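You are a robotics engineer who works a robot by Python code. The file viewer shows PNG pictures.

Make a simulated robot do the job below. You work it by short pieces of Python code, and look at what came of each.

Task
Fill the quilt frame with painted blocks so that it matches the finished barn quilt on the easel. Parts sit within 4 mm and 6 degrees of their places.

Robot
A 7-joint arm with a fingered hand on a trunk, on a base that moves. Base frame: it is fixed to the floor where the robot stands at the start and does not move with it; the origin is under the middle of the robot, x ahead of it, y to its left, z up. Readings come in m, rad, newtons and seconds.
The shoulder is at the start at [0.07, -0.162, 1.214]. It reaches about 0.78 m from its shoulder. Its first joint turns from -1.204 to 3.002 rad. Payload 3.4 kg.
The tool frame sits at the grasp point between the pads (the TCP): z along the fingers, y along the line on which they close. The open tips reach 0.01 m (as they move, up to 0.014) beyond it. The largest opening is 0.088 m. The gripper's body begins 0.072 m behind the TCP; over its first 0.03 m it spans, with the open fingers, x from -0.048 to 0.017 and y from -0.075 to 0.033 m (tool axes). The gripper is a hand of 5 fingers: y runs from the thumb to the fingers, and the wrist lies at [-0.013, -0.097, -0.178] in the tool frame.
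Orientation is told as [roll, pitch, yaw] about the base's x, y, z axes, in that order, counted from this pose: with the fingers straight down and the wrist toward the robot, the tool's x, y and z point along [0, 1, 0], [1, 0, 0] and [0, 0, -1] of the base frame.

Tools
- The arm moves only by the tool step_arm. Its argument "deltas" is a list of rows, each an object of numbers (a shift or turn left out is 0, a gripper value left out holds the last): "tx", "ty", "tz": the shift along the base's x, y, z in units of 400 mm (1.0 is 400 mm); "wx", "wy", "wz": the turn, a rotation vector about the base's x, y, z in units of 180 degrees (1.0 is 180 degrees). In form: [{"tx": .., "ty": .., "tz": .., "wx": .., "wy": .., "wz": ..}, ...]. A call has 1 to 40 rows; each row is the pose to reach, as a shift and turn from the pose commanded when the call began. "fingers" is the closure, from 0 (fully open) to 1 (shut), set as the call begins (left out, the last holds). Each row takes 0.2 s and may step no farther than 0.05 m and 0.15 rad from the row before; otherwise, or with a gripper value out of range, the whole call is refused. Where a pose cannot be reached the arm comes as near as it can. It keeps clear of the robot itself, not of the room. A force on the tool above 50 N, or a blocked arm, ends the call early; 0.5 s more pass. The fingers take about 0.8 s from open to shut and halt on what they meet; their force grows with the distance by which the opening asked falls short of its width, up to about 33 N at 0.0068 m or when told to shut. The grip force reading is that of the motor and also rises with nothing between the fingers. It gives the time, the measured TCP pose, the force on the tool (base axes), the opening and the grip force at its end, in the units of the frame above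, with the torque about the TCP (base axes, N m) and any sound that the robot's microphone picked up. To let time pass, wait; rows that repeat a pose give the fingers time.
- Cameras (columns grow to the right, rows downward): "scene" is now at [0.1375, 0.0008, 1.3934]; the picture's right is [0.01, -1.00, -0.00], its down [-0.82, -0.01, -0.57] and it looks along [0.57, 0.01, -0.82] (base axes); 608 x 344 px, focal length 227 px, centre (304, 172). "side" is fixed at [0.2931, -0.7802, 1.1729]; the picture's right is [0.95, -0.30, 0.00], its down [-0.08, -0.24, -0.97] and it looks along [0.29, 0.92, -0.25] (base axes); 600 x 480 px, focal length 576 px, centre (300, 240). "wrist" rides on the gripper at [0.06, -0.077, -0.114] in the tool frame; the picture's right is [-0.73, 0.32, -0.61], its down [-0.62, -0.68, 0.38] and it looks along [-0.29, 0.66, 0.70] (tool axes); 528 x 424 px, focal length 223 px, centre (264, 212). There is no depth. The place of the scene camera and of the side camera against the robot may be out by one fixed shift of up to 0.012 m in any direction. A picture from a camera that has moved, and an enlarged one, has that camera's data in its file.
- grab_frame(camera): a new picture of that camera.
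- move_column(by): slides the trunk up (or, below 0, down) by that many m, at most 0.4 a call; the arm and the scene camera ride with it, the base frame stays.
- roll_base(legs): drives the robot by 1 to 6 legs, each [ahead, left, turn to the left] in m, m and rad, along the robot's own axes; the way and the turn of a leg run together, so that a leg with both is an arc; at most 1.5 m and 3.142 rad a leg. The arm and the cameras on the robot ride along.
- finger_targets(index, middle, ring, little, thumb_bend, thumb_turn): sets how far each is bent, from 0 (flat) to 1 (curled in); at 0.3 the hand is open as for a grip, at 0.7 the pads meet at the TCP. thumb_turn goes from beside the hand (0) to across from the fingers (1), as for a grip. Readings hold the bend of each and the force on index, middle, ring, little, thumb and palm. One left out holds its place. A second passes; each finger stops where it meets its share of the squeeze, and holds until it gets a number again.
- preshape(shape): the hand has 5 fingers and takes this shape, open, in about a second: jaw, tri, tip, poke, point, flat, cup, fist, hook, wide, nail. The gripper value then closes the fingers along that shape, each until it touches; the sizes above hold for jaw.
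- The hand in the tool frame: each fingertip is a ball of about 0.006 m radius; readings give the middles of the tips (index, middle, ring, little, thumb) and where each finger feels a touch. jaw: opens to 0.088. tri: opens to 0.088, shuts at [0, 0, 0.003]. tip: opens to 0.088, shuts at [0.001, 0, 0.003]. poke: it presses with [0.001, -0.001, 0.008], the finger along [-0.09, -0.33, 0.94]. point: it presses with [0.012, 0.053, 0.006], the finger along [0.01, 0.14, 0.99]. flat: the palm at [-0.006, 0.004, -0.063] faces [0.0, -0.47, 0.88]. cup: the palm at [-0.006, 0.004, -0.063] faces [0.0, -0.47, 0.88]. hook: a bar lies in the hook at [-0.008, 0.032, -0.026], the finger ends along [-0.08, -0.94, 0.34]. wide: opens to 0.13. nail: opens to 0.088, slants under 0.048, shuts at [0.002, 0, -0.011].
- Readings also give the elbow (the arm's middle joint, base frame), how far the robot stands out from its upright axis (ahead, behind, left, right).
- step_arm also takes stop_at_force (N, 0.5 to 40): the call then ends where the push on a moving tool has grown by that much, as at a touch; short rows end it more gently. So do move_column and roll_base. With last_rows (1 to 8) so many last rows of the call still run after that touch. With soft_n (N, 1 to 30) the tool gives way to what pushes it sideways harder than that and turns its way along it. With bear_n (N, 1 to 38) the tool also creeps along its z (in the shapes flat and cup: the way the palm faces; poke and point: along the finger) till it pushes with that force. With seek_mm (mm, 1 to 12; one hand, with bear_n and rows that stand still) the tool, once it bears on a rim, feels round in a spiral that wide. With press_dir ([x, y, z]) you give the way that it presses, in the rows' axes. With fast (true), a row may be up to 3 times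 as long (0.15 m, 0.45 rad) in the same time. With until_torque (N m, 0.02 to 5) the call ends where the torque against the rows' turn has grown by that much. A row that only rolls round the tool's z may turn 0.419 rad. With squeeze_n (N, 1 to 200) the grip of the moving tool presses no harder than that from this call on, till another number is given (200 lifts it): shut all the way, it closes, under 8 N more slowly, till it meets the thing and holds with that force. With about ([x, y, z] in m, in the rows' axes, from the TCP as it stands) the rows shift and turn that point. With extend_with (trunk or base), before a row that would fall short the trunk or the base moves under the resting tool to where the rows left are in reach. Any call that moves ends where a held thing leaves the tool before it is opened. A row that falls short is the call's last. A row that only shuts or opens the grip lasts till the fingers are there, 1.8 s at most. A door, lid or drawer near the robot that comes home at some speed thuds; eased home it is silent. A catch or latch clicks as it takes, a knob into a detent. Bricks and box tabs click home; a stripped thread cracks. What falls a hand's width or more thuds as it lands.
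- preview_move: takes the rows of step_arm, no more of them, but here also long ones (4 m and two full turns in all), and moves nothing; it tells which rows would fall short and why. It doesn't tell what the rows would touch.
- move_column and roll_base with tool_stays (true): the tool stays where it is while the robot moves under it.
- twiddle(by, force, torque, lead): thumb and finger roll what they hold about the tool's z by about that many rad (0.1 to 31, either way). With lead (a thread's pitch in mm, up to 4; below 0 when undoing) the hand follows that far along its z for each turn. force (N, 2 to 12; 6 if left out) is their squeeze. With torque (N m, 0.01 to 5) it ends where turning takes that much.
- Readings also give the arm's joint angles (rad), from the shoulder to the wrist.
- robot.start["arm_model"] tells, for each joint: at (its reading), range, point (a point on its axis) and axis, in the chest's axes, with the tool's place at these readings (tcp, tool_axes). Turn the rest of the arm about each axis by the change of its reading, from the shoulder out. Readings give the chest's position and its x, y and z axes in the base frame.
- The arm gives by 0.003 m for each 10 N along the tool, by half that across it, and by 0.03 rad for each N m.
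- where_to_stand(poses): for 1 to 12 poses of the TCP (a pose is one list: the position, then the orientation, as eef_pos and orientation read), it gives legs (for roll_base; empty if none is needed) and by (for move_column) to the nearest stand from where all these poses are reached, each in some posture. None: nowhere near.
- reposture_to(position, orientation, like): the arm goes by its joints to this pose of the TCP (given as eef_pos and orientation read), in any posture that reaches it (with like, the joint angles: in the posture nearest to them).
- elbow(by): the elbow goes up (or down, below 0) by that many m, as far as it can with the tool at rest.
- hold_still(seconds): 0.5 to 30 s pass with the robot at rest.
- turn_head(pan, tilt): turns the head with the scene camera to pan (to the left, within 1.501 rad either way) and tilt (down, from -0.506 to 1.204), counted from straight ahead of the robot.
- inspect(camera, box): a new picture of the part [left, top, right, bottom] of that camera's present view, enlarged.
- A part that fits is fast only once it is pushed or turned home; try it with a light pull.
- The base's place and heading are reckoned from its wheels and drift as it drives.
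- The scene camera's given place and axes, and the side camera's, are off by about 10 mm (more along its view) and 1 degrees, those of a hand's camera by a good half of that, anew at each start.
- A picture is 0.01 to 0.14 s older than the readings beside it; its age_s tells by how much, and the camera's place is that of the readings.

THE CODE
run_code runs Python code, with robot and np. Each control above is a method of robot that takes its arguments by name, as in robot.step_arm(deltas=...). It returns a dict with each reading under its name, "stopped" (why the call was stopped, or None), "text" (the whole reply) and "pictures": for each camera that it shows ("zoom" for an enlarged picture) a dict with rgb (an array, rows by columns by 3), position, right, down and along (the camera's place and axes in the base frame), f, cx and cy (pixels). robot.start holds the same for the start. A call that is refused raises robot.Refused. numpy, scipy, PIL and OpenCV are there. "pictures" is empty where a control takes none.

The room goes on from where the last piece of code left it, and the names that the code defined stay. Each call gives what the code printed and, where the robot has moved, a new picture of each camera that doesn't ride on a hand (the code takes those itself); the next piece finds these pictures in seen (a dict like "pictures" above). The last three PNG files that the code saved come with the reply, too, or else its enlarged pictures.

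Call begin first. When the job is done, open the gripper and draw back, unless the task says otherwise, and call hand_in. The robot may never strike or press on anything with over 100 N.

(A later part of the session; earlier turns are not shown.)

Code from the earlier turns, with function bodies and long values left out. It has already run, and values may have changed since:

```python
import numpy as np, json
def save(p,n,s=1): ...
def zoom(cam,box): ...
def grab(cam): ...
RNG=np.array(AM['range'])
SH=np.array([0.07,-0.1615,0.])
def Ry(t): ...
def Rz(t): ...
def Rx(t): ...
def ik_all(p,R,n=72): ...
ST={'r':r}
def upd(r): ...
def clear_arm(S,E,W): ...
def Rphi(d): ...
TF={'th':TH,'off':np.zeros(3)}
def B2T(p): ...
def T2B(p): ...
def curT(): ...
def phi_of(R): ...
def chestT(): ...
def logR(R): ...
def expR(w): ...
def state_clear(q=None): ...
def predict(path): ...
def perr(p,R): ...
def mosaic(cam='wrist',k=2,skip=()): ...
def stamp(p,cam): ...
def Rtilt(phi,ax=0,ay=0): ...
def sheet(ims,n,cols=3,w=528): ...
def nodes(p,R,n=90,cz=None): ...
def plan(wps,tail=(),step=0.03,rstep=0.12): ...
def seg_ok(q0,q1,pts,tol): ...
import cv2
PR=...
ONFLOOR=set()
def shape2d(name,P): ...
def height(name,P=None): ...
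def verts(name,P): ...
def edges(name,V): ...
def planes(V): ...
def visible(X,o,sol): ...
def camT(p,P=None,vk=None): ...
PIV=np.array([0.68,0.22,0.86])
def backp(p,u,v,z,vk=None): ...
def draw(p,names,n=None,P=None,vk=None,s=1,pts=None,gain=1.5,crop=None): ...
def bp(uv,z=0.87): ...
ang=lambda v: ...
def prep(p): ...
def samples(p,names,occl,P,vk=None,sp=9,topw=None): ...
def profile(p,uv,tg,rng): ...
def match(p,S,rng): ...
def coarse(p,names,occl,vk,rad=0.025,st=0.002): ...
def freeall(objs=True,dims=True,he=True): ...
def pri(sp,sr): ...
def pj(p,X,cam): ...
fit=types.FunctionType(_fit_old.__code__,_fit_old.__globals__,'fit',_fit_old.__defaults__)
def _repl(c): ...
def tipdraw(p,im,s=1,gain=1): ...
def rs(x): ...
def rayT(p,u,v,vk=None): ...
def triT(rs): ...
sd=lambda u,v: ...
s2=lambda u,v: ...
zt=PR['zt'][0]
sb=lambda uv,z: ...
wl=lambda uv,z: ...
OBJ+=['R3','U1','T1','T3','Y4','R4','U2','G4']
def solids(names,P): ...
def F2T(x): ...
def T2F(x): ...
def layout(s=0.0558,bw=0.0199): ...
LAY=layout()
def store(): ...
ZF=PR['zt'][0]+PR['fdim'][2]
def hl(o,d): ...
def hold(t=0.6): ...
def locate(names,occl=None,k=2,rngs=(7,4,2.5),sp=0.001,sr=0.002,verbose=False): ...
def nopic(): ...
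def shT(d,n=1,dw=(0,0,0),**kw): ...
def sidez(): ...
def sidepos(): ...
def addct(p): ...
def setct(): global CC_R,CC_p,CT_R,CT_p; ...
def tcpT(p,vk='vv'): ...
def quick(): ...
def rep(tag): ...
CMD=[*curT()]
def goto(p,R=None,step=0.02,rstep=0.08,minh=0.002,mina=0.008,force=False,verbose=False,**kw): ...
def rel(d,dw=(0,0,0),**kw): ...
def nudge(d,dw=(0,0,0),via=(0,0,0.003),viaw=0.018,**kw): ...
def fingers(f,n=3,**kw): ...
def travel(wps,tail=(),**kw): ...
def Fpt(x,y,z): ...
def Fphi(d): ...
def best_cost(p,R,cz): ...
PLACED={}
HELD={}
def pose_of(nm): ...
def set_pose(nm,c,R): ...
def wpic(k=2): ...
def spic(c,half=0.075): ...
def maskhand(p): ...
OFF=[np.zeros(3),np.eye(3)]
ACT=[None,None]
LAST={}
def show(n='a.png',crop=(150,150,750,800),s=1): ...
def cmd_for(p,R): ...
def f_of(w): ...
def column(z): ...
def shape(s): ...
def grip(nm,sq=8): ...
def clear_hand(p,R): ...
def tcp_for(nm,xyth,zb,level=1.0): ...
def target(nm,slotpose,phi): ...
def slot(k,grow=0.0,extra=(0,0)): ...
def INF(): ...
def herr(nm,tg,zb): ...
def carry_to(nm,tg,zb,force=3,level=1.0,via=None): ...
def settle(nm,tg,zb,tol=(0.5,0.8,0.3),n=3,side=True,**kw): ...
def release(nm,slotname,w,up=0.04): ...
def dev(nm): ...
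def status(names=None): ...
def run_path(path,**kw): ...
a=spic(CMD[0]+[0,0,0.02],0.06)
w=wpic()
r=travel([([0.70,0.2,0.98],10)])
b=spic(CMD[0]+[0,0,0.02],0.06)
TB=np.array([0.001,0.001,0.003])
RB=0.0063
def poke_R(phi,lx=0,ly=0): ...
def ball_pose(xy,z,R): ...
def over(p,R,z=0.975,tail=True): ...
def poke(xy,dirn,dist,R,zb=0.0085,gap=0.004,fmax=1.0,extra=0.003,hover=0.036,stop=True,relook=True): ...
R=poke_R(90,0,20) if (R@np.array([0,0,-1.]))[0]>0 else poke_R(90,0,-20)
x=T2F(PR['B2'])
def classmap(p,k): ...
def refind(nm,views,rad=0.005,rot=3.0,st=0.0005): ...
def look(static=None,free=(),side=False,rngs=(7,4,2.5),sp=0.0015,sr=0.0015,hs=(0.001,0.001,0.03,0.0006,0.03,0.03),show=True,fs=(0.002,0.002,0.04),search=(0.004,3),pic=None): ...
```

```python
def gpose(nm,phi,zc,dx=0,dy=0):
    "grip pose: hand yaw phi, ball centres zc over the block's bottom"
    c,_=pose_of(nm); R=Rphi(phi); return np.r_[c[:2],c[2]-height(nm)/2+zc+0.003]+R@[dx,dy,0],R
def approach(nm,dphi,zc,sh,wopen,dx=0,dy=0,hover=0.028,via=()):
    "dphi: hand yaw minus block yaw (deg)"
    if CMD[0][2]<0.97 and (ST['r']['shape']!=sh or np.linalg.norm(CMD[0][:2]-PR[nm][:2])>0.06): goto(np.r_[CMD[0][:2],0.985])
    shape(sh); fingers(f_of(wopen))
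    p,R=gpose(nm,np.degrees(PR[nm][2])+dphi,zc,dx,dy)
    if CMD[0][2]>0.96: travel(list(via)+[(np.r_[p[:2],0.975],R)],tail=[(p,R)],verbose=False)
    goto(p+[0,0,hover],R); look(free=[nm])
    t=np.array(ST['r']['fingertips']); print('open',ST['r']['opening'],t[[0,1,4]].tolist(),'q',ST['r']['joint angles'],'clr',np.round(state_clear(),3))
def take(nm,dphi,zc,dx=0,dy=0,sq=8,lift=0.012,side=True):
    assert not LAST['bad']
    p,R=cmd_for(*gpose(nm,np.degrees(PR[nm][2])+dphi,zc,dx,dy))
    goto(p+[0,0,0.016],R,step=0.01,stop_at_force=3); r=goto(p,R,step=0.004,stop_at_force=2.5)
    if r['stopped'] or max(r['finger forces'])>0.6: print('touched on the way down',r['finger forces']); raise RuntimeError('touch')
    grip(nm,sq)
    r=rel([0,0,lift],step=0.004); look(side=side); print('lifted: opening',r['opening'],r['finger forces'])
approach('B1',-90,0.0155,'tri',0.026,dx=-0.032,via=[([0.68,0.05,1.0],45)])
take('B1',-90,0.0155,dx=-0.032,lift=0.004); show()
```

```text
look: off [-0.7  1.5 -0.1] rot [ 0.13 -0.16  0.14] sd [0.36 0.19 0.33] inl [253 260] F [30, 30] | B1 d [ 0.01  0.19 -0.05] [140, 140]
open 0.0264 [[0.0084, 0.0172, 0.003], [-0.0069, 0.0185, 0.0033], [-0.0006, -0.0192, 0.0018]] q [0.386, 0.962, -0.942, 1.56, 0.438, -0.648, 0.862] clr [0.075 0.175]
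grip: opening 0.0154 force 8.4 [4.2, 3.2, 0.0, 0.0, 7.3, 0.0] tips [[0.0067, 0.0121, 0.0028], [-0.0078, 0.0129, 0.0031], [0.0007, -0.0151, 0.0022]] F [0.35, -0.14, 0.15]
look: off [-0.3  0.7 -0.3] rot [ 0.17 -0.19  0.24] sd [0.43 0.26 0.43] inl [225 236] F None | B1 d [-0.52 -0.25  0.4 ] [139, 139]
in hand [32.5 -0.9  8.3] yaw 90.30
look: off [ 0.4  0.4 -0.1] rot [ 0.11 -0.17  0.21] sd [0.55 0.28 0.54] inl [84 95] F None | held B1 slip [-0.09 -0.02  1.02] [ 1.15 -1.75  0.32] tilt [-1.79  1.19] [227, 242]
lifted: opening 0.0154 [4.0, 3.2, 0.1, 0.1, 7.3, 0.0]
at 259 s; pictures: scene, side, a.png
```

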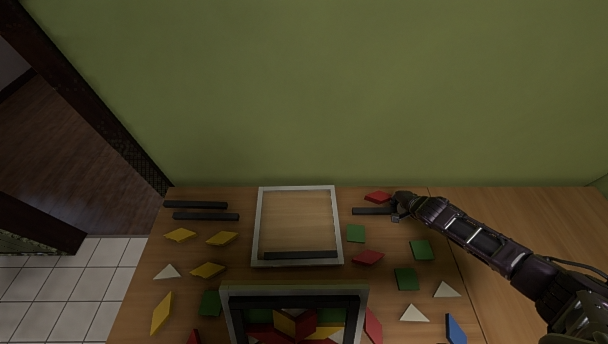

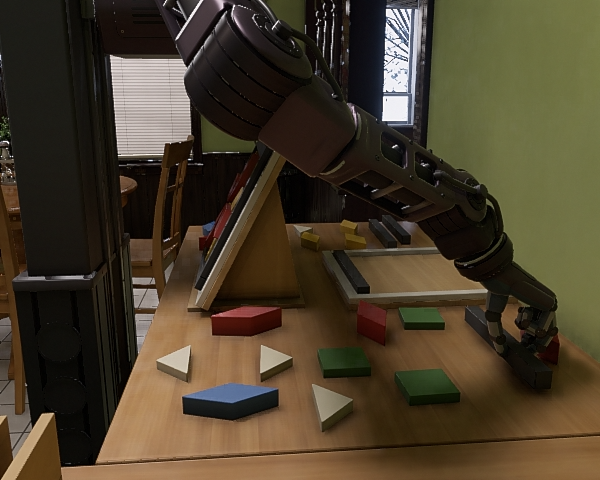

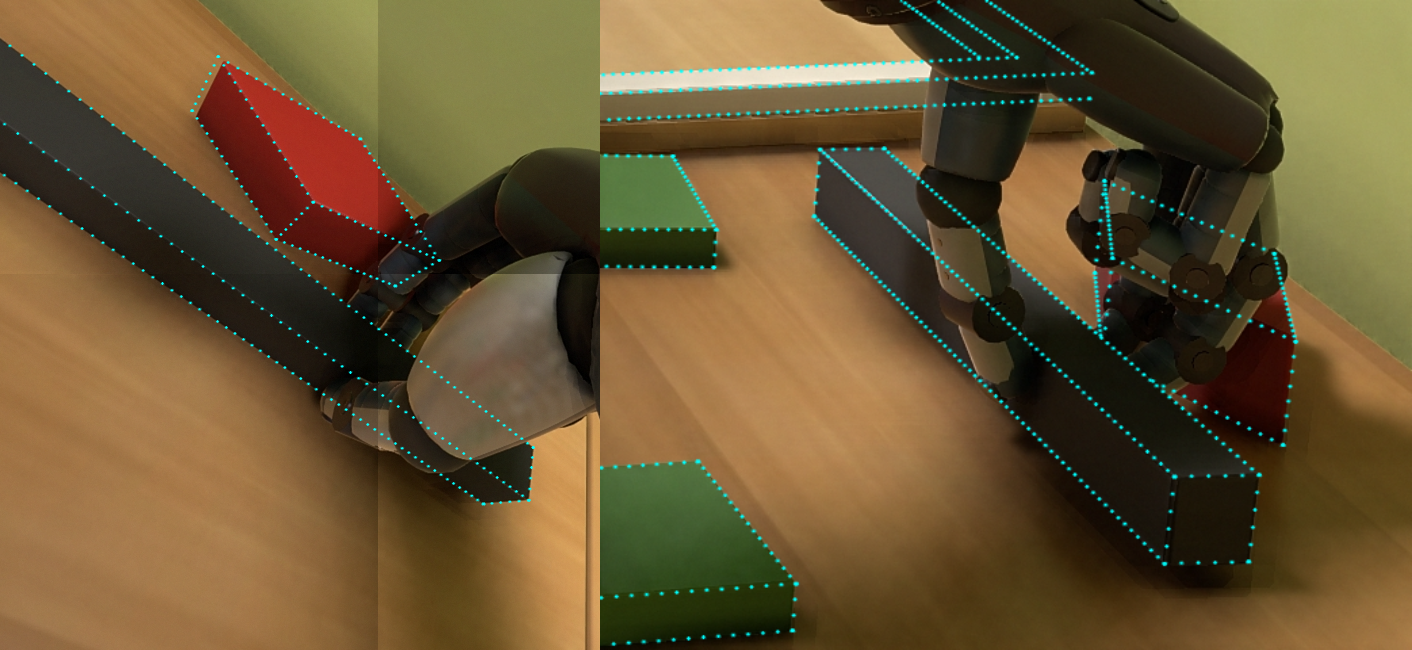

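```python
def letgo(nm,w,up=0.028):
    r=fingers(f_of(w),n=4); x=PR[nm]; HELD.pop(nm); PR[nm]=x[:3].copy()
    rel([0,0,0.012],step=0.003,stop_at_force=3); rel([0,0,up-0.012],step=0.01); look(free=[nm])
r=rel([0,0,0.003]); r=rel([-0.017,-0.008,0],step=0.004); r=rel([0,0,-0.0065],step=0.002,stop_at_force=2)
look(side=True); letgo('B1',0.028)
approach('B1',-90,0.0158,'tri',0.028); take('B1',-90,0.0158); show()
```

```text
look: off [ 0.3  0.9 -0.2] rot [ 0.16 -0.18  0.18] sd [0.43 0.19 0.43] inl [ 93 109] F None | held B1 slip [ 0.39  0.32 -0.65] [-0.05  1.24  0.44] tilt [-0.49  1.12] [219, 241]
look: off [-0.7  0.3 -0.2] rot [ 0.22 -0.27  0.15] sd [0.3  0.13 0.32] inl [279 292] F [23, 23] | B1 d [-0.64 -0.14  0.27] [145, 145]
look: off [-0.6  1.5 -0.1] rot [-0.05 -0.09  0.23] sd [0.16 0.06 0.27] inl [353 367] F [80, 81] | B1 d [-0.03  0.07  0.09] [136, 140]
open 0.0264 [[0.0072, 0.0188, 0.0037], [-0.0087, 0.0194, 0.0036], [0.0012, -0.0213, 0.0027]] q [0.311, 0.941, -0.89, 1.66, 0.339, -0.728, 0.927] clr [0.09  0.159]
grip: opening 0.0162 force 8.1 [3.9, 3.1, 0.0, 0.0, 7.1, 0.1] tips [[0.0063, 0.0122, 0.0026], [-0.0069, 0.0138, 0.0036], [0.0005, -0.014, 0.0025]] F [0.07, 0.05, -0.34]
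look: off [-0.3  1.2  0.3] rot [ 0.08 -0.1  -0.15] sd [0.21 0.06 0.29] inl [281 319] F [35, 35] | B1 d [0.55 0.18 0.17] [104, 130]
in hand [0.5 0.3 9.2] yaw 90.55
look: off [-0.2  0.4  0.3] rot [ 0.03 -0.08 -0.19] sd [0.2  0.06 0.3 ] inl [187 198] F [48, 48] | held B1 slip [-0.33 -0.41 -0.6 ] [ 1.59 -0.06 -0.2 ] tilt [-0.07  1.61] [214, 234]
lifted: opening 0.0162 [3.9, 3.3, 0.0, 0.1, 7.0, 0.0]
at 273 s; pictures: scene, side, a.png
```

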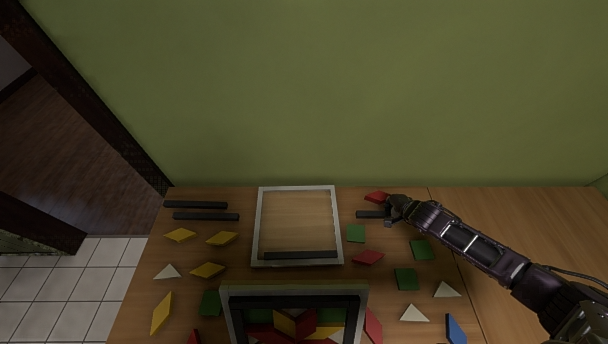

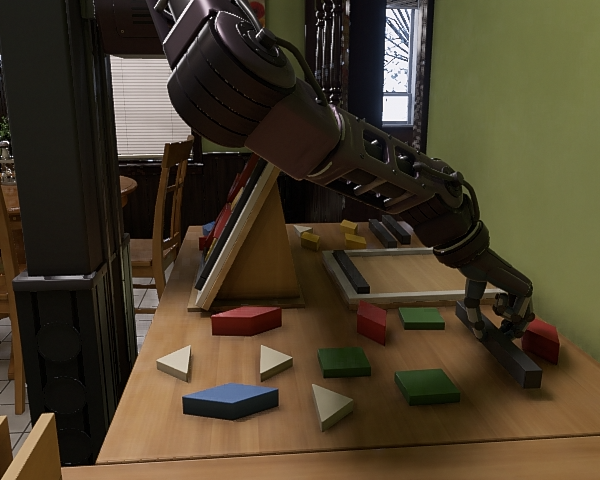

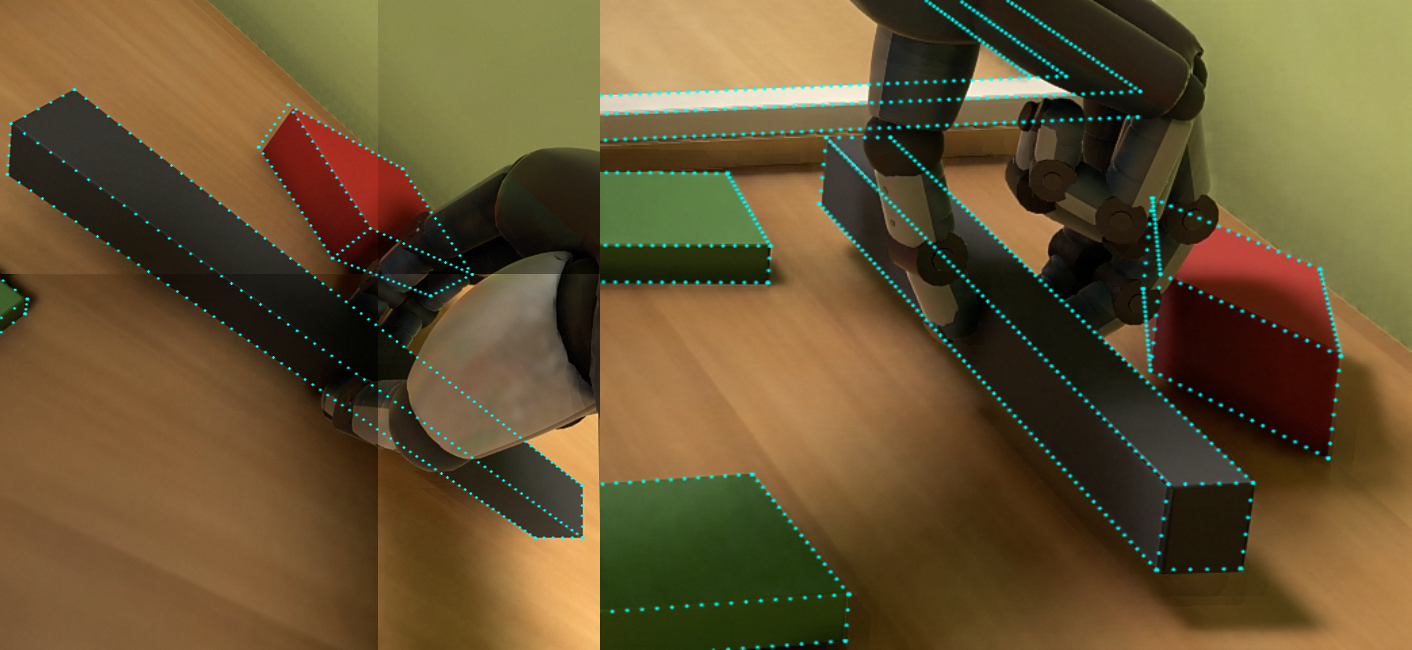

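```python
def bring(nm,slotpose,phi,zb,via=()):
    if CMD[0][2]<0.98: goto(np.r_[CMD[0][:2],0.995],step=0.015)
    tg=target(nm,slotpose,phi); p,R=tcp_for(nm,tg,zb)
    travel(list(via)+[(np.r_[p[:2],0.98],R)],tail=[(p,R),(p-[0,0,zb-ZF],R)],verbose=False)
    goto(p+[0,0,0.004],R,step=0.012,verbose=True); look(side=True); print('hover err',np.round(herr(nm,tg,zb+0.004),2)); return tg
tg=bring('B1',slot('B3',0,(-0.001,-0.0005)),90,ZF+0.025)
assert not LAST['bad']
ok=settle('B1',tg,ZF+0.023,tol=(0.7,1,0.35))
if ok: ok=settle('B1',tg,ZF+0.011,tol=(0.7,1,0.35),n=2)
if ok: ok=settle('B1',tg,ZF+0.004,n=1)
tg=target('B1',slot('B3',0,(0.0009,-0.0003)),90)
if ok: ok=settle('B1',tg,ZF+0.003,n=1,via=(0,0,0.0015))
show(crop=(0,0,760,848),s=0.8)
```

```text
at [0.7128 0.1037 0.9189] phi 90.8 q [0.679, 0.607, -1.105, 1.344, 1.557, -0.986, -1.213] clr [0.045 0.088] chz 1.3783
look: off [-0.7 -0.1  0.7] rot [ 0.13  0.12 -0.14] sd [0.06 0.06 0.1 ] inl [629 710] F [269, 311] | held B1 slip [ 0.2  -0.09  0.35] [ 0.34 -1.16  0.76] tilt [-0.21 -1.02] [243, 282]
hover err [-0.9  -0.21  0.32 -0.94 -0.21 -1.02]
  B1 z23.0 err [ 1.1  -0.05 -0.65  0.03 -0.17 -0.31] F [-1.4, 0.0, -0.7] fit [246, 282] [268, 309] sd [0.06 0.06 0.09]
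  B1 z23.0 err [-0.49 -0.4  -0.13  0.89  0.33  0.9 ] F [0.0, 0.6, -1.2] fit [238, 281] [262, 307] sd [0.06 0.06 0.1 ]
  B1 z23.0 err [-0.69  0.08  0.21 -0.09  0.41 -0.09] F [-0.4, 0.8, -0.7] fit [247, 285] [267, 309] sd [0.06 0.06 0.09]
  B1 z11.0 err [ 0.31 -0.23  0.03 -0.11 -0.16 -0.04] F [0.1, 0.1, -0.9] fit [251, 283] [268, 305] sd [0.05 0.05 0.08]
  B1 z4.0 err [-1.75  0.3   0.58 -0.29 -0.41 -2.75] F [-0.7, -0.3, 0.3] fit [192, 218] [263, 305] sd [0.05 0.05 0.08]
STOPPED: stopped in row 5: the force on the tool changed by as much as was asked; the commanded pose now lies on the ro
  B1 z3.0 err [ 0.26 -0.16  1.63 -0.2  -0.39 -2.84] F [-0.6, 1.0, 1.8] fit [175, 197] [221, 259] sd [0.06 0.05 0.08]
at 288 s; pictures: scene, side, a.png
```

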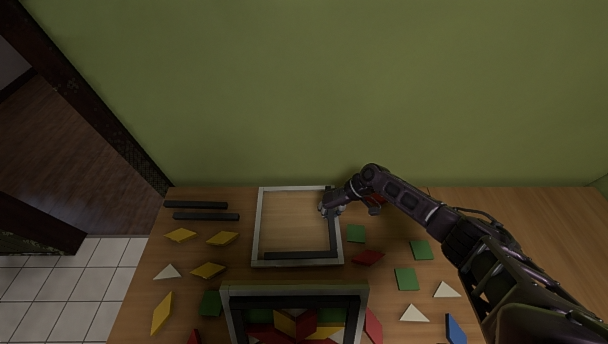

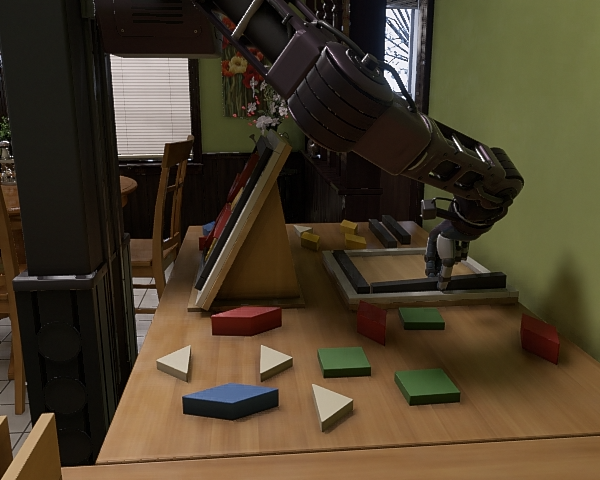

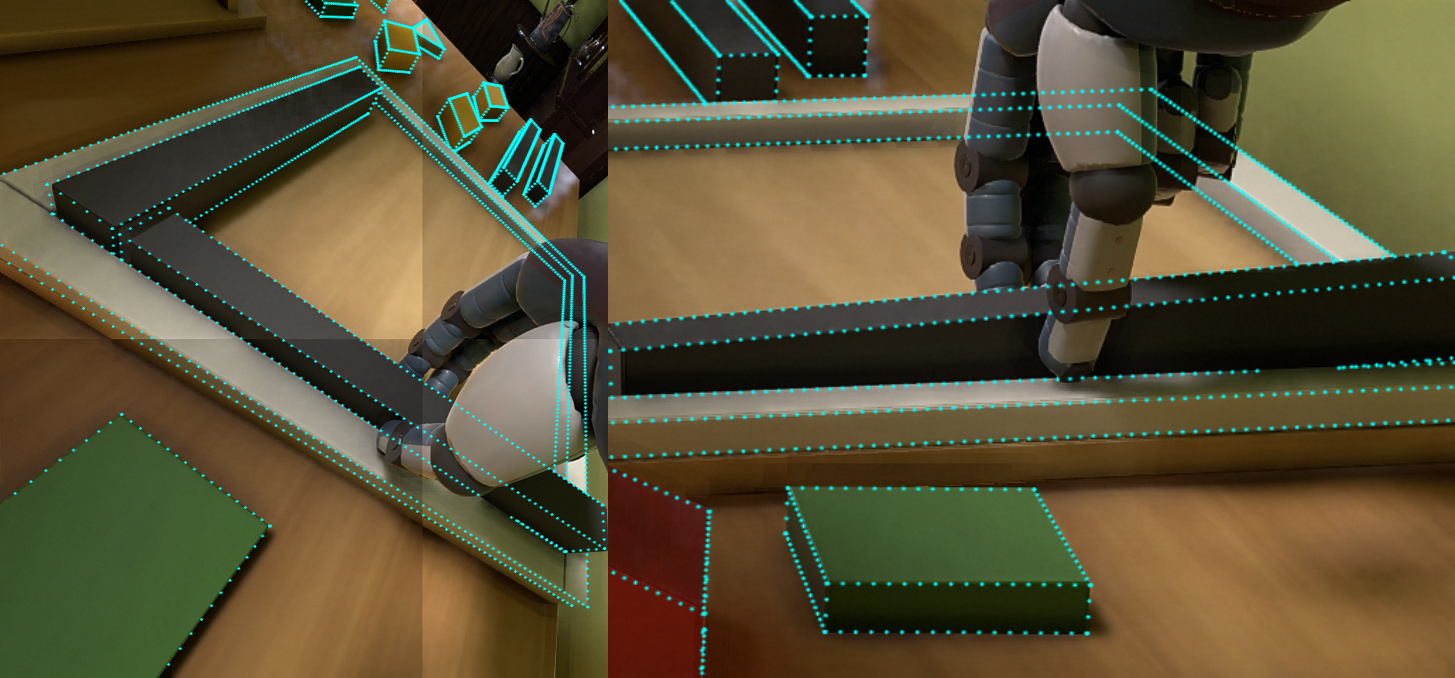

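```python
def hpic(c,half=0.16):
    g=stamp(grab('scene'),'scene'); uv,z=pj(g,np.array(c,float)[None],camT(g)); uv=uv[0]; hh=max(29,227.3*half/z[0]); hw=hh*608/344
    u=np.clip(uv[0],hw,608-hw); v=np.clip(uv[1],hh,344-hh)
    p=stamp(zoom('scene',[u-hw,v-hh,u+hw,v+hh]),'scene'); prep(p); maskhand(p); return p
def look(static=None,free=(),side=False,head=False,rngs=(7,4,2.5),sp=0.0015,sr=0.0015,hs=(0.0007,0.0007,0.03,0.0006,0.03,0.03),show=True,fs=(0.002,0.002,0.04),search=(0.004,3),pic=None,hr=(5,3,2)):
    p=pic or wpic(); PR['vv']=np.zeros(6)
    static=[k for k in (static or OBJ) if k not in HELD and k not in free]
    for nm,(c,R) in HELD.items():
        a,Ra=tcpT(p); set_pose(nm,a+Ra@c,Ra@R)
    old={k:PR[k].copy() for k in free}; pv={'vv':(0,[sp]*3+[sr]*3)}
    res=fit([(p,'vv')],static,{'vv':None},occl=OBJ,rngs=(10,)+tuple(rngs),prior=pv,verbose=False)
    a,Ra=tcpT(p); ACT[:]=[a,Ra]; OFF[:]=[a-CMD[0],Ra@CMD[1].T]; V=[(p,'vv')]; s=h=None
    for nm,(c,R) in HELD.items(): set_pose(nm,a+Ra@c,Ra@R)
    foc=(list(HELD)+list(free)+[None])[0]; fc=a if foc is None else pose_of(foc)[0]; big=foc is not None and foc[0]=='B'
    if side:
        s=spic(fc,0.135 if big else 0.09); PR['vsd']=np.zeros(6)
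        fit([(s,'vsd')],static,{'vsd':[0,2]},occl=OBJ,rngs=(4,2.5),prior={'vsd':(0,0.0004)},verbose=False); V.append((s,'vsd'))
    if head:
        h=hpic(fc,0.15 if big else 0.11); PR['vh']=np.zeros(6)
        rh=fit([(h,'vh')],static,{'vh':None},occl=OBJ,rngs=(7,5,3,2),prior={'vh':(0,[0.002]*3+[0.002]*3)},verbose=False); V.append((h,'vh')); LAST['rh']=rh
    if free:
        if search:
            for k in free: refind(k,V,*search)
        res=fit(V,static+list(free),{'vv':None,**{k:None for k in free}},occl=OBJ,rngs=(4,2.5,2),prior={**pv,**{k:(PR[k].copy(),fs) for k in free}},verbose=False)
        a,Ra=tcpT(p); ACT[:]=[a,Ra]; OFF[:]=[a-CMD[0],Ra@CMD[1].T]
    LAST.update(p=p,res=res,s=s,h=h,V=V)
    tot=np.sum([v for v in res['st'].values()],0)
    msg=f"look: off {np.round(OFF[0]*1000,1)} rot {np.round(np.degrees(logR(OFF[1])),2)} sd {np.round(res['sd']['vv'][:3]*1000,2)} inl {tot} F {res['st'].get('F')}"
    for k in free: msg+=f" | {k} d {np.round((PR[k]-old[k])*[1000,1000,57.3],2)} {res['st'].get(k)}"
    for nm,(c,R) in list(HELD.items()):
        set_pose(nm,a+Ra@c,Ra@R)
        r2=fit(V,[nm],{nm:None},occl=OBJ,rngs=hr,prior={nm:(PR[nm].copy(),hs)},verbose=False); LAST['r2']=r2
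        c2,R2=pose_of(nm); HELD[nm]=(Ra.T@(c2-a),Ra.T@R2)
        msg+=f" | held {nm} at {np.round(HELD[nm][0]*1000,1)} slip {np.round((HELD[nm][0]-c)*1000,2)} {np.round(np.degrees(logR(HELD[nm][1]@R.T)),2)} tilt {np.round(np.degrees(PR[nm][4:]),2)} {r2['st'].get(nm)}"
    bad=tot[0]<0.72*tot[1] or np.linalg.norm(PR['vv'][:3])>0.004
    if show or bad: print(('POOR FIT ' if bad else '')+msg)
    LAST['bad']=bad
    return p
def show(n='a.png',crop=(100,100,760,848),s=0.8):
    im=draw(LAST['p'],OBJ,vk='vv',crop=crop,s=s); ex=[draw(LAST[k],OBJ,vk=vk) for k,vk in (('s','vsd'),('h','vh')) if LAST.get(k) is not None]
    if ex:
        b=np.vstack([e[:,:600] for e in ex]); H=max(im.shape[0],b.shape[0]); pad=lambda x:np.vstack([x,np.zeros((H-x.shape[0],x.shape[1],3),np.uint8)])
        im=np.hstack([pad(im),pad(b)])
    save(im,n)
print(HELD['B1'][0])
r=rel([0,0.001,0.009],step=0.003); HELD['B1']=(np.array([0.0002,*HELD['B1'][0][1:]]),HELD['B1'][1])
look(side=True,head=True,hr=(8,5,3,2)); print(herr('B1',tg,ZF)); show()
```

```text
[ 0.0026 -0.0005  0.0086]
look: off [-0.  -0.2  1.4] rot [-0.13 -0.03 -0.12] sd [0.05 0.05 0.08] inl [625 714] F [266, 306] | held B1 at [-0.7 -0.3  8.9] slip [-0.93  0.17  0.31] [-0.31  3.35 -1.18] tilt [-0.04  0.47] [312, 322]
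[ 3.261   1.2411 12.5685  1.0505 -0.0412  0.4701]
at 289 s; pictures: scene, side, a.png
```

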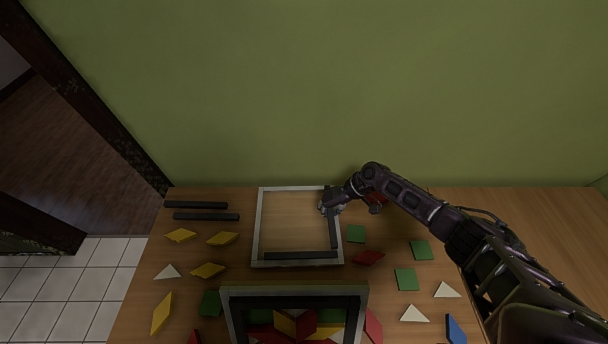

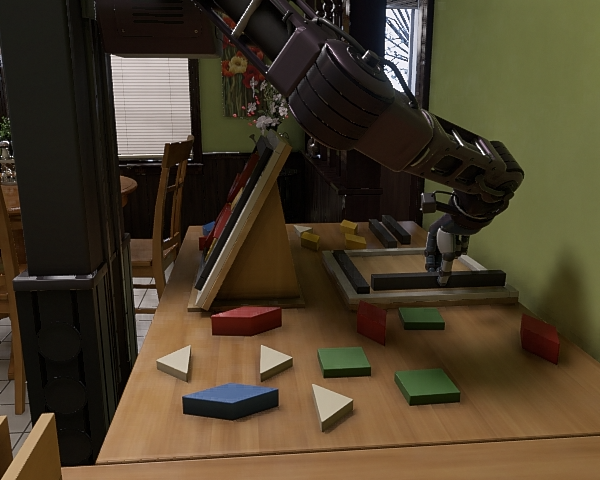

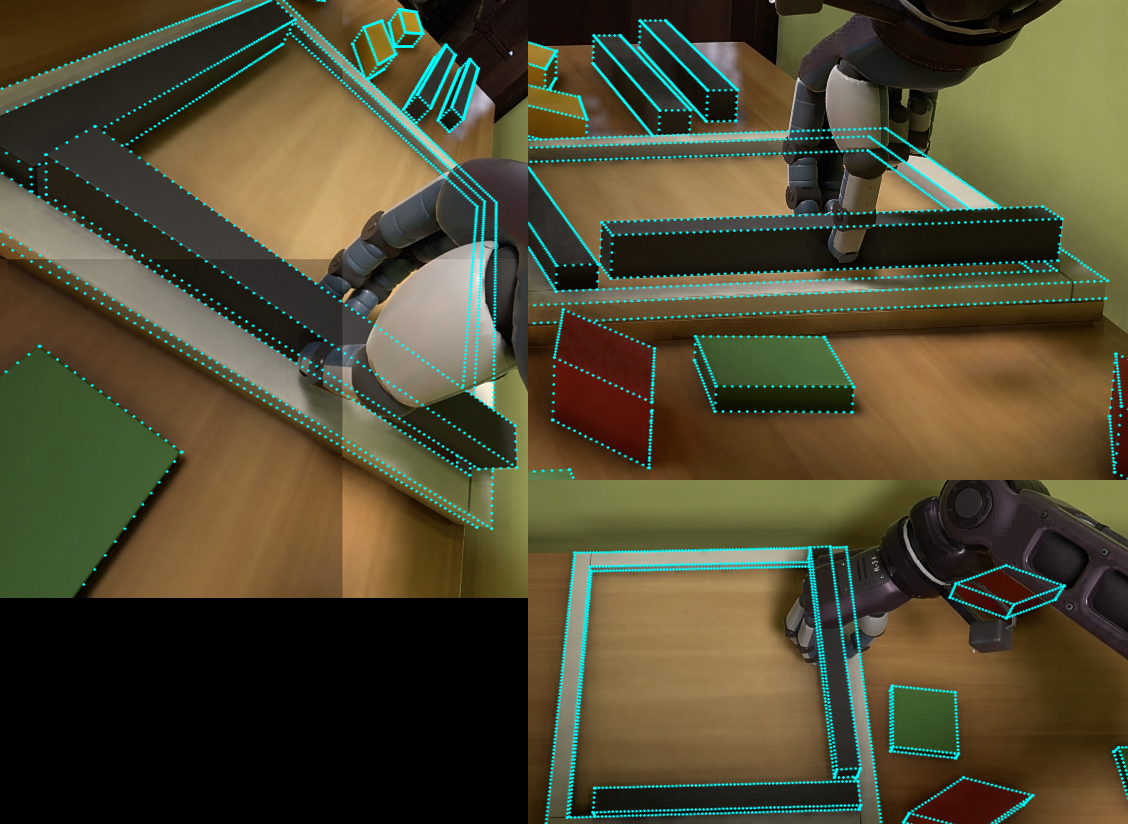

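```python
def settle(nm,tg,zb,tol=(0.5,0.8,0.3),n=3,side=True,head=True,**kw):
    for i in range(n):
        r=carry_to(nm,tg,zb,**kw); look(side=side,head=head,show=False); e=herr(nm,tg,zb)
        print(f'  {nm} z{(zb-ZF)*1000:.1f} err',np.round(e,2),'inhand',np.round(HELD[nm][0]*1000,1),'F',r['force'],'fit',LAST['r2']['st'].get(nm),LAST['res']['st'].get('F'))
        if r['stopped']: return False
        if np.hypot(*e[:2])<tol[0] and abs(e[2])<tol[1] and abs(e[3])<tol[2]: break
    return True
def release(nm,slotname,w,up=0.04,**kw):
    r=fingers(f_of(w),n=4); print('open',r['opening'],r['finger forces'],r['force'])
    x=PR[nm]; HELD.pop(nm); PR[nm]=x[:3].copy(); ONFLOOR.add(nm); PLACED[nm]=slotname
    r=rel([0,0,0.012],step=0.003,stop_at_force=3); r=rel([0,0,up-0.012],step=0.01)
    look(free=[nm],side=True,head=True,**kw); status([nm]); store()
tg=target('B1',slot('B3',0,(-0.0012,-0.0007)),90)
ok=settle('B1',tg,ZF+0.012,tol=(0.8,1,0.6),n=2)
if ok: ok=settle('B1',tg,ZF+0.0035,n=1)
e=herr('B1',tg,ZF)
if abs(e[5])<1.3 and e[2]<5: release('B1','B3',0.026)
show()
```

```text
B1 z12.0 err [ 0.16 -0.59  0.26  0.06  0.1   0.13] inhand [-0.7 -0.3  8.9] F [0.8, -0.2, -0.3] fit [314, 321] [272, 308]
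  B1 z3.5 err [-0.29 -0.6   0.08 -1.11  2.06 -0.67] inhand [-0.5 -0.7  9.2] F [-0.4, 0.0, -1.0] fit [248, 255] [262, 301]
open 0.0249 [0.0, 0.0, 0.1, 0.0, 0.4, 0.0] [-0.7, 0.5, -0.1]
look: off [ 0.5 -0.8  1. ] rot [ 0.02  0.15 -0.06] sd [0.06 0.06 0.1 ] inl [1856 1982] F [765, 855] | B1 d [0.46 0.05 0.75] [245, 247]
B1->B3: out -0.65 side -0.55 yaw -0.36  |0.9|
at 295 s; pictures: scene, side, a.png
```

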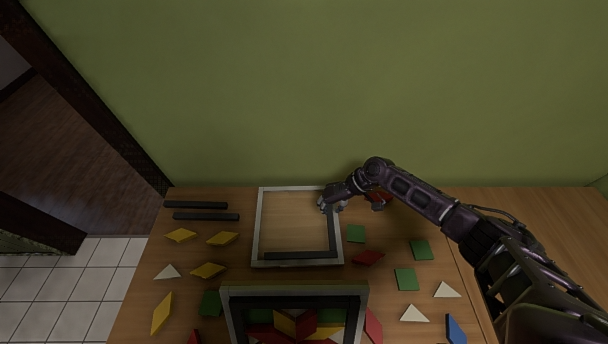

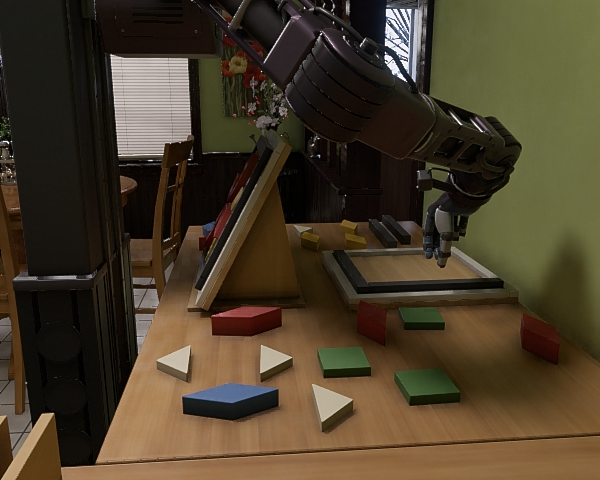

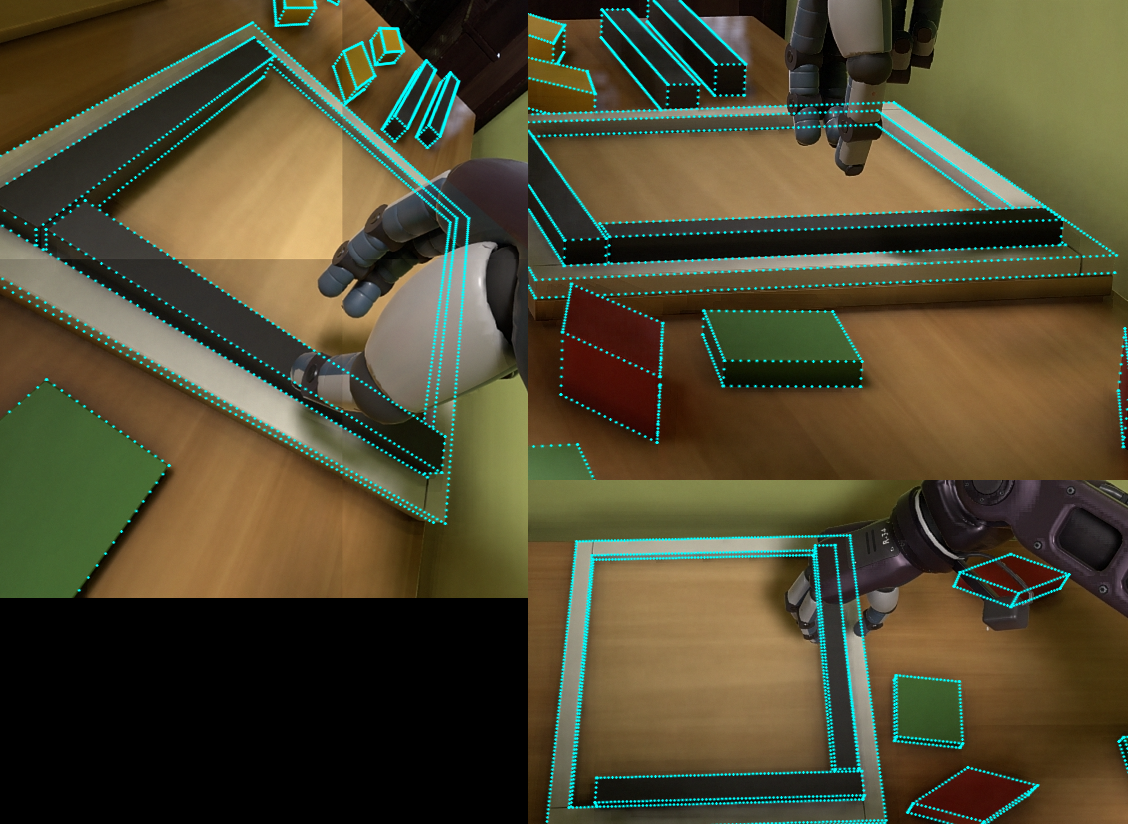

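```python
def to_shape(s):
    if ST['r']['shape']!=s:
        if CMD[0][2]<ZF+0.06: goto(np.r_[CMD[0][:2],ZF+0.065])
        upd(robot.preshape(shape=s)); hold(1.0)
def bar_home(nm,phi,lx=0,ly=0,along=0):
    k=int(PLACED[nm][1]); R2=Rz(k*np.pi/2)[:2,:2]; d=dev(nm); to_shape('poke')
    ok=poke(R2@[0.10525+d[0]/1000-0.00935,0.01+along],R2@[1,0],(1.15-d[0])/1000,poke_R(phi,lx,ly))
    PR[nm]=F2T(slot(PLACED[nm],0,(0.0011,d[1]/1000))); look(free=[nm],side=True,head=True,search=(0.002,0.8)); status([nm]); store()
bar_home('B1',90); nopic()
def bc(p,R,base):
    if clear_hand(p,R)<0.003: return 'H'
    Rb=Rz(base[2]); c=np.array([base[0],base[1],base[3]]); Q,EE,W=ik_all(Rb.T@(p-c),Rb.T@R,48)
    if len(Q)==0: return 9
    E=EE@Rb.T+c; cl=clear_arm(Rb@SH+c,E,Rb@W+c); m=np.minimum(Q-RNG[:,0],RNG[:,1]-Q)
    ok=(Q[:,1]>-0.15)&(cl>0.015)&(m.min(1)>0.03)&(Q[:,2]<0.3)
    if not ok.any(): return 9
    cost=(np.clip(1-m/0.35,0,1)**2).sum(1)*2+np.clip(1-np.abs(Q[:,5])/0.45,0,1)**2*1.5+np.clip(1-cl/0.07,0,1)**2*3+np.clip((0.15-Q[:,1])/0.3,0,1)**2
    return round(float(cost[ok].min()),1)
need={}
for k in ['B3','B4','Y1','Y2','Y3','Y4','G4','T4','R4']:
    a=np.degrees(PR[k][2]); ph={'B':[a-90],'G':[a-90,a,a+90],'T':[a,a+180]}.get(k[0],sorted({(a+s*67.5+90)%180-90+t for s in(1,-1) for t in (0,180,-180) if -130<(a+s*67.5+90)%180-90+t<150}))
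    need[k]=[(round(f),np.r_[PR[k][:2],zt+0.015],Rphi(f)) for f in ph]
for k,ph in [('B0',[0]),('B1',[90]),('G0',[0,90]),('G1',[90]),('T0',[0]),('T1',[90]),('Y0',[90,-45]),('Y1',[45,0]),('Y2',[90]),('Y3',[45,0]),('R0',[45,90]),('R1',[0]),('R2',[90,45])]:
    need['>'+k]=[(f,Fpt(*LAY[k][:2],0.018),Fphi(f)) for f in ph]
for base in [(0.28,0.28,0,1.38),(0.25,0.30,0.3,1.38),(0.22,0.31,0.6,1.38),(0.2,0.32,0.9,1.38),(0.16,0.35,1.05,1.36),(0.13,0.39,1.2,1.34)]:
    print(base,{k:{f:bc(p,R,base) for f,p,R in v} for k,v in need.items()})
```

```text
poke: went 1.0 of 1.8 mm [1.2]
look: off [-0.4 -0.6  1.6] rot [-0.18 -0.15 -0.1 ] sd [0.05 0.04 0.07] inl [1869 1995] F [793, 856] | B1 d [-0.03  0.05 -0.12] [277, 278]
B1->B3: out +1.05 side -0.58 yaw -0.12  |1.2|
(0.28, 0.28, 0, 1.38) {'B3': {-2: 9}, 'B4': {-1: 9}, 'Y1': {-18: 9, 27: 9}, 'Y2': {-7: 9, 38: 0.7}, 'Y3': {-14: 9, 31: 9}, 'Y4': {-120: 9, -75: 9, 60: 9, 105: 9}, 'G4': {-94: 9, -4: 3.1, 86: 'H'}, 'T4': {7: 9, 187: 9}, 'R4': {-103: 9, -58: 9, 77: 'H', 122: 'H'}, '>B0': {0: 0.0}, '>B1': {90: 0.0}, '>G0': {0: 0.0, 90: 0.8}, '>G1': {90: 0.0}, '>T0': {0: 0.0}, '>T1': {90: 0.0}, '>Y0': {90: 0.2, -45: 1.0}, '>Y1': {45: 0.0, 0: 0.9}, '>Y2': {90: 0.0}, '>Y3': {45: 0.0, 0: 0.0}, '>R0': {45: 0.0, 90: 0.2}, '>R1': {0: 0.0}, '>R2': {90: 0.0, 45: 0.2}}
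(0.25, 0.3, 0.3, 1.38) {'B3': {-2: 9}, 'B4': {-1: 0.4}, 'Y1': {-18: 9, 27: 0.8}, 'Y2': {-7: 1.8, 38: 0.5}, 'Y3': {-14: 9, 31: 9}, 'Y4': {-120: 9, -75: 9, 60: 9, 105: 2.4}, 'G4': {-94: 9, -4: 2.7, 86: 'H'}, 'T4': {7: 9, 187: 9}, 'R4': {-103: 9, -58: 9, 77: 'H', 122: 'H'}, '>B0': {0: 0.0}, '>B1': {90: 0.0}, '>G0': {0: 0.0, 90: 0.8}, '>G1': {90: 0.0}, '>T0': {0: 0.0}, '>T1': {90: 0.0}, '>Y0': {90: 0.2, -45: 0.7}, '>Y1': {45: 0.0, 0: 0.8}, '>Y2': {90: 0.0}, '>Y3': {45: 0.1, 0: 0.0}, '>R0': {45: 0.0, 90: 0.2}, '>R1': {0: 0.0}, '>R2': {90: 0.0, 45: 0.2}}
(0.22, 0.31, 0.6, 1.38) {'B3': {-2: 0.0}, 'B4': {-1: 0.0}, 'Y1': {-18: 0.8, 27: 0.0}, 'Y2': {-7: 1.3, 38: 0.5}, 'Y3': {-14: 9, 31: 9}, 'Y4': {-120: 9, -75: 9, 60: 1.8, 105: 0.9}, 'G4': {-94: 1.3, -4: 2.4, 86: 'H'}, 'T4': {7: 1.7, 187: 1.3}, 'R4': {-103: 1.8, -58: 9, 77: 'H', 122: 'H'}, '>B0': {0: 0.0}, '>B1': {90: 0.0}, '>G0': {0: 0.0, 90: 0.8}, '>G1': {90: 0.0}, '>T0': {0: 0.0}, '>T1': {90: 0.0}, '>Y0': {90: 0.2, -45: 0.3}, '>Y1': {45: 0.0, 0: 0.6}, '>Y2': {90: 0.0}, '>Y3': {45: 0.2, 0: 0.0}, '>R0': {45: 0.1, 90: 0.2}, '>R1': {0: 0.0}, '>R2': {90: 0.0, 45: 0.2}}
(0.2, 0.32, 0.9, 1.38) {'B3': {-2: 0.0}, 'B4': {-1: 0.0}, 'Y1': {-18: 0.5, 27: 0.0}, 'Y2': {-7: 1.2, 38: 0.5}, 'Y3': {-14: 9, 31: 9}, 'Y4': {-120: 0.2, -75: 1.5, 60: 1.3, 105: 0.4}, 'G4': {-94: 0.5, -4: 2.3, 86: 'H'}, 'T4': {7: 1.7, 187: 0.0}, 'R4': {-103: 0.2, -58: 2.7, 77: 'H', 122: 'H'}, '>B0': {0: 0.0}, '>B1': {90: 0.0}, '>G0': {0: 0.0, 90: 0.8}, '>G1': {90: 0.0}, '>T0': {0: 0.0}, '>T1': {90: 0.0}, '>Y0': {90: 0.2, -45: 0.0}, '>Y1': {45: 0.0, 0: 0.5}, '>Y2': {90: 0.0}, '>Y3': {45: 0.0, 0: 0.0}, '>R0': {45: 0.0, 90: 0.2}, '>R1': {0: 0.0}, '>R2': {90: 0.0, 45: 0.2}}
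(0.16, 0.35, 1.05, 1.36) {'B3': {-2: 0.0}, 'B4': {-1: 0.0}, 'Y1': {-18: 0.3, 27: 0.0}, 'Y2': {-7: 0.7, 38: 0.5}, 'Y3': {-14: 3.6, 31: 9}, 'Y4': {-120: 0.1, -75: 1.0, 60: 1.2, 105: 0.4}, 'G4': {-94: 0.4, -4: 2.0, 86: 'H'}, 'T4': {7: 1.9, 187: 0.0}, 'R4': {-103: 0.1, -58: 2.1, 77: 'H', 122: 'H'}, '>B0': {0: 0.0}, '>B1': {90: 0.0}, '>G0': {0: 0.0, 90: 0.8}, '>G1': {90: 0.0}, '>T0': {0: 0.2}, '>T1': {90: 0.0}, '>Y0': {90: 0.2, -45: 0.0}, '>Y1': {45: 9, 0: 0.8}, '>Y2': {90: 0.0}, '>Y3': {45: 0.0, 0: 1.3}, '>R0': {45: 0.0, 90: 1.1}, '>R1': {0: 0.1}, '>R2': {90: 0.0, 45: 0.2}}
(0.13, 0.39, 1.2, 1.34) {'B3': {-2: 0.0}, 'B4': {-1: 0.0}, 'Y1': {-18: 0.3, 27: 0.0}, 'Y2': {-7: 0.3, 38: 0.6}, 'Y3': {-14: 9, 31: 9}, 'Y4': {-120: 0.0, -75: 1.0, 60: 0.8, 105: 0.4}, 'G4': {-94: 0.4, -4: 1.7, 86: 'H'}, 'T4': {7: 1.6, 187: 0.0}, 'R4': {-103: 0.1, -58: 9, 77: 'H', 122: 'H'}, '>B0': {0: 0.0}, '>B1': {90: 0.0}, '>G0': {0: 9, 90: 9}, '>G1': {90: 0.1}, '>T0': {0: 0.0}, '>T1': {90: 0.0}, '>Y0': {90: 9, -45: 0.0}, '>Y1': {45: 0.0, 0: 0.7}, '>Y2': {90: 0.6}, '>Y3': {45: 0.0, 0: 0.0}, '>R0': {45: 0.0, 90: 9}, '>R1': {0: 0.1}, '>R2': {90: 0.1, 45: 0.2}}
at 303 s; pictures: scene, side, n.png
```

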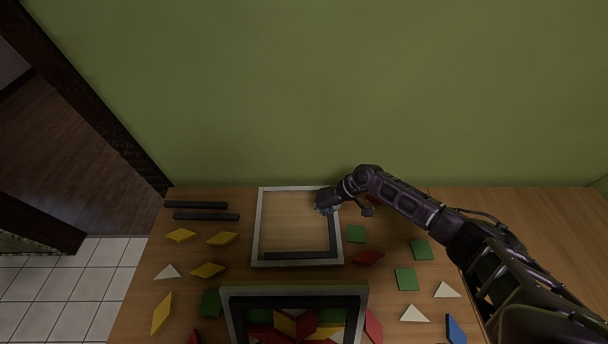

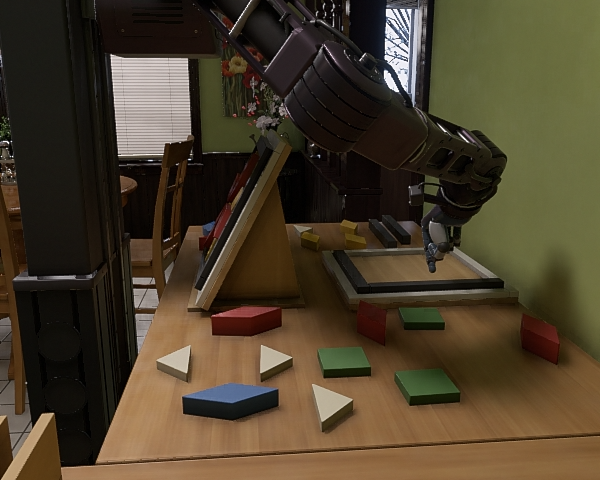

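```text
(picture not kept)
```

```python
def baseT():
    x,y,h=ST['r']['robot x, y, heading']; return np.r_[B2T([x,y,0])[:2],h-TF['th']]
def drive(pts):
    for x,y,h in pts:
        b=baseT(); d=Rz(-b[2])[:2,:2]@(np.array([x,y])-b[:2]); legs=[]
        if np.linalg.norm(d)>0.004: legs.append([float(d[0]),float(d[1]),0.0])
        if abs(h-b[2])>0.02: legs.append([0.0,0.0,float(h-b[2])])
        r=upd(robot.roll_base(legs=legs)); print('base',baseT(),r['stopped'],'sound' in r['text'])
        CMD[:]=curT()
        if r['stopped']: raise RuntimeError('base stopped')
def absorb(vk):
    "take a view's planar correction into the odometry-to-table transform"
    v=PR[vk]; dth=v[5]; dR=Rz(dth); t=np.r_[v[:2],0]; P0=PIV*[1,1,0]
    TF['off']=dR@(TF['off']-P0)+P0+t; TF['th']=TF['th']-dth
    CMD[:]=[dR@(CMD[0]-P0)+P0+t,dR@CMD[1]]
def reloc_head(c=(0.68,0.3,0.87),half=0.24):
    h=hpic(c,half); b=coarse(h,OBJ,OBJ,None,0.03,0.002); PR['vh']=np.array([-b[1],-b[2],0,0,0,0.])
    rh=fit([(h,'vh')],OBJ,{'vh':None},rngs=(8,5,3,2),prior={'vh':(0,[0.02,0.02,0.002,0.002,0.002,0.03])}); print(b,PR['vh']*1000); draw(h,OBJ,'a.png',vk='vh',s=1.6); absorb('vh')
def look_at_head(c):
    ch,Rc=chestT(); d=Rc.T@(np.array(c)-ch); pan=np.arctan2(d[1],d[0]-0.05); upd(robot.turn_head(pan=float(pan),tilt=0.95)); print('head',ST['r']['head pan, tilt'])
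r=goto(np.r_[CMD[0][:2],1.0])
r=travel([([0.70,0.05,1.19],45)])
drive([(0.18,0.19,0.0),(0.18,0.315,0.0),(0.18,0.315,0.9)])
look_at_head([0.68,0.33,0.87])
print(curT()[0],phi_of(curT()[1]),chestT()[0])
```

```text
1 legs; at [0.6997 0.0503 1.1904] phi 44.9 err [ 0.3 -0.3 -0.4] q [1.14, 1.093, -1.079, 2.224, 1.293, -1.154, 0.305] clr [0.118 0.175] chz 1.3764
base [ 0.1822  0.189  -0.008 ] None False
base [ 0.1781  0.3135 -0.006 ] None False
base [0.1755 0.3138 0.883 ] None False
head [-0.934, 0.951]
[0.5573 0.5607 1.1901] 95.91127478179644 [0.1807 0.3153 1.3762]
at 314 s; pictures: scene, side
```

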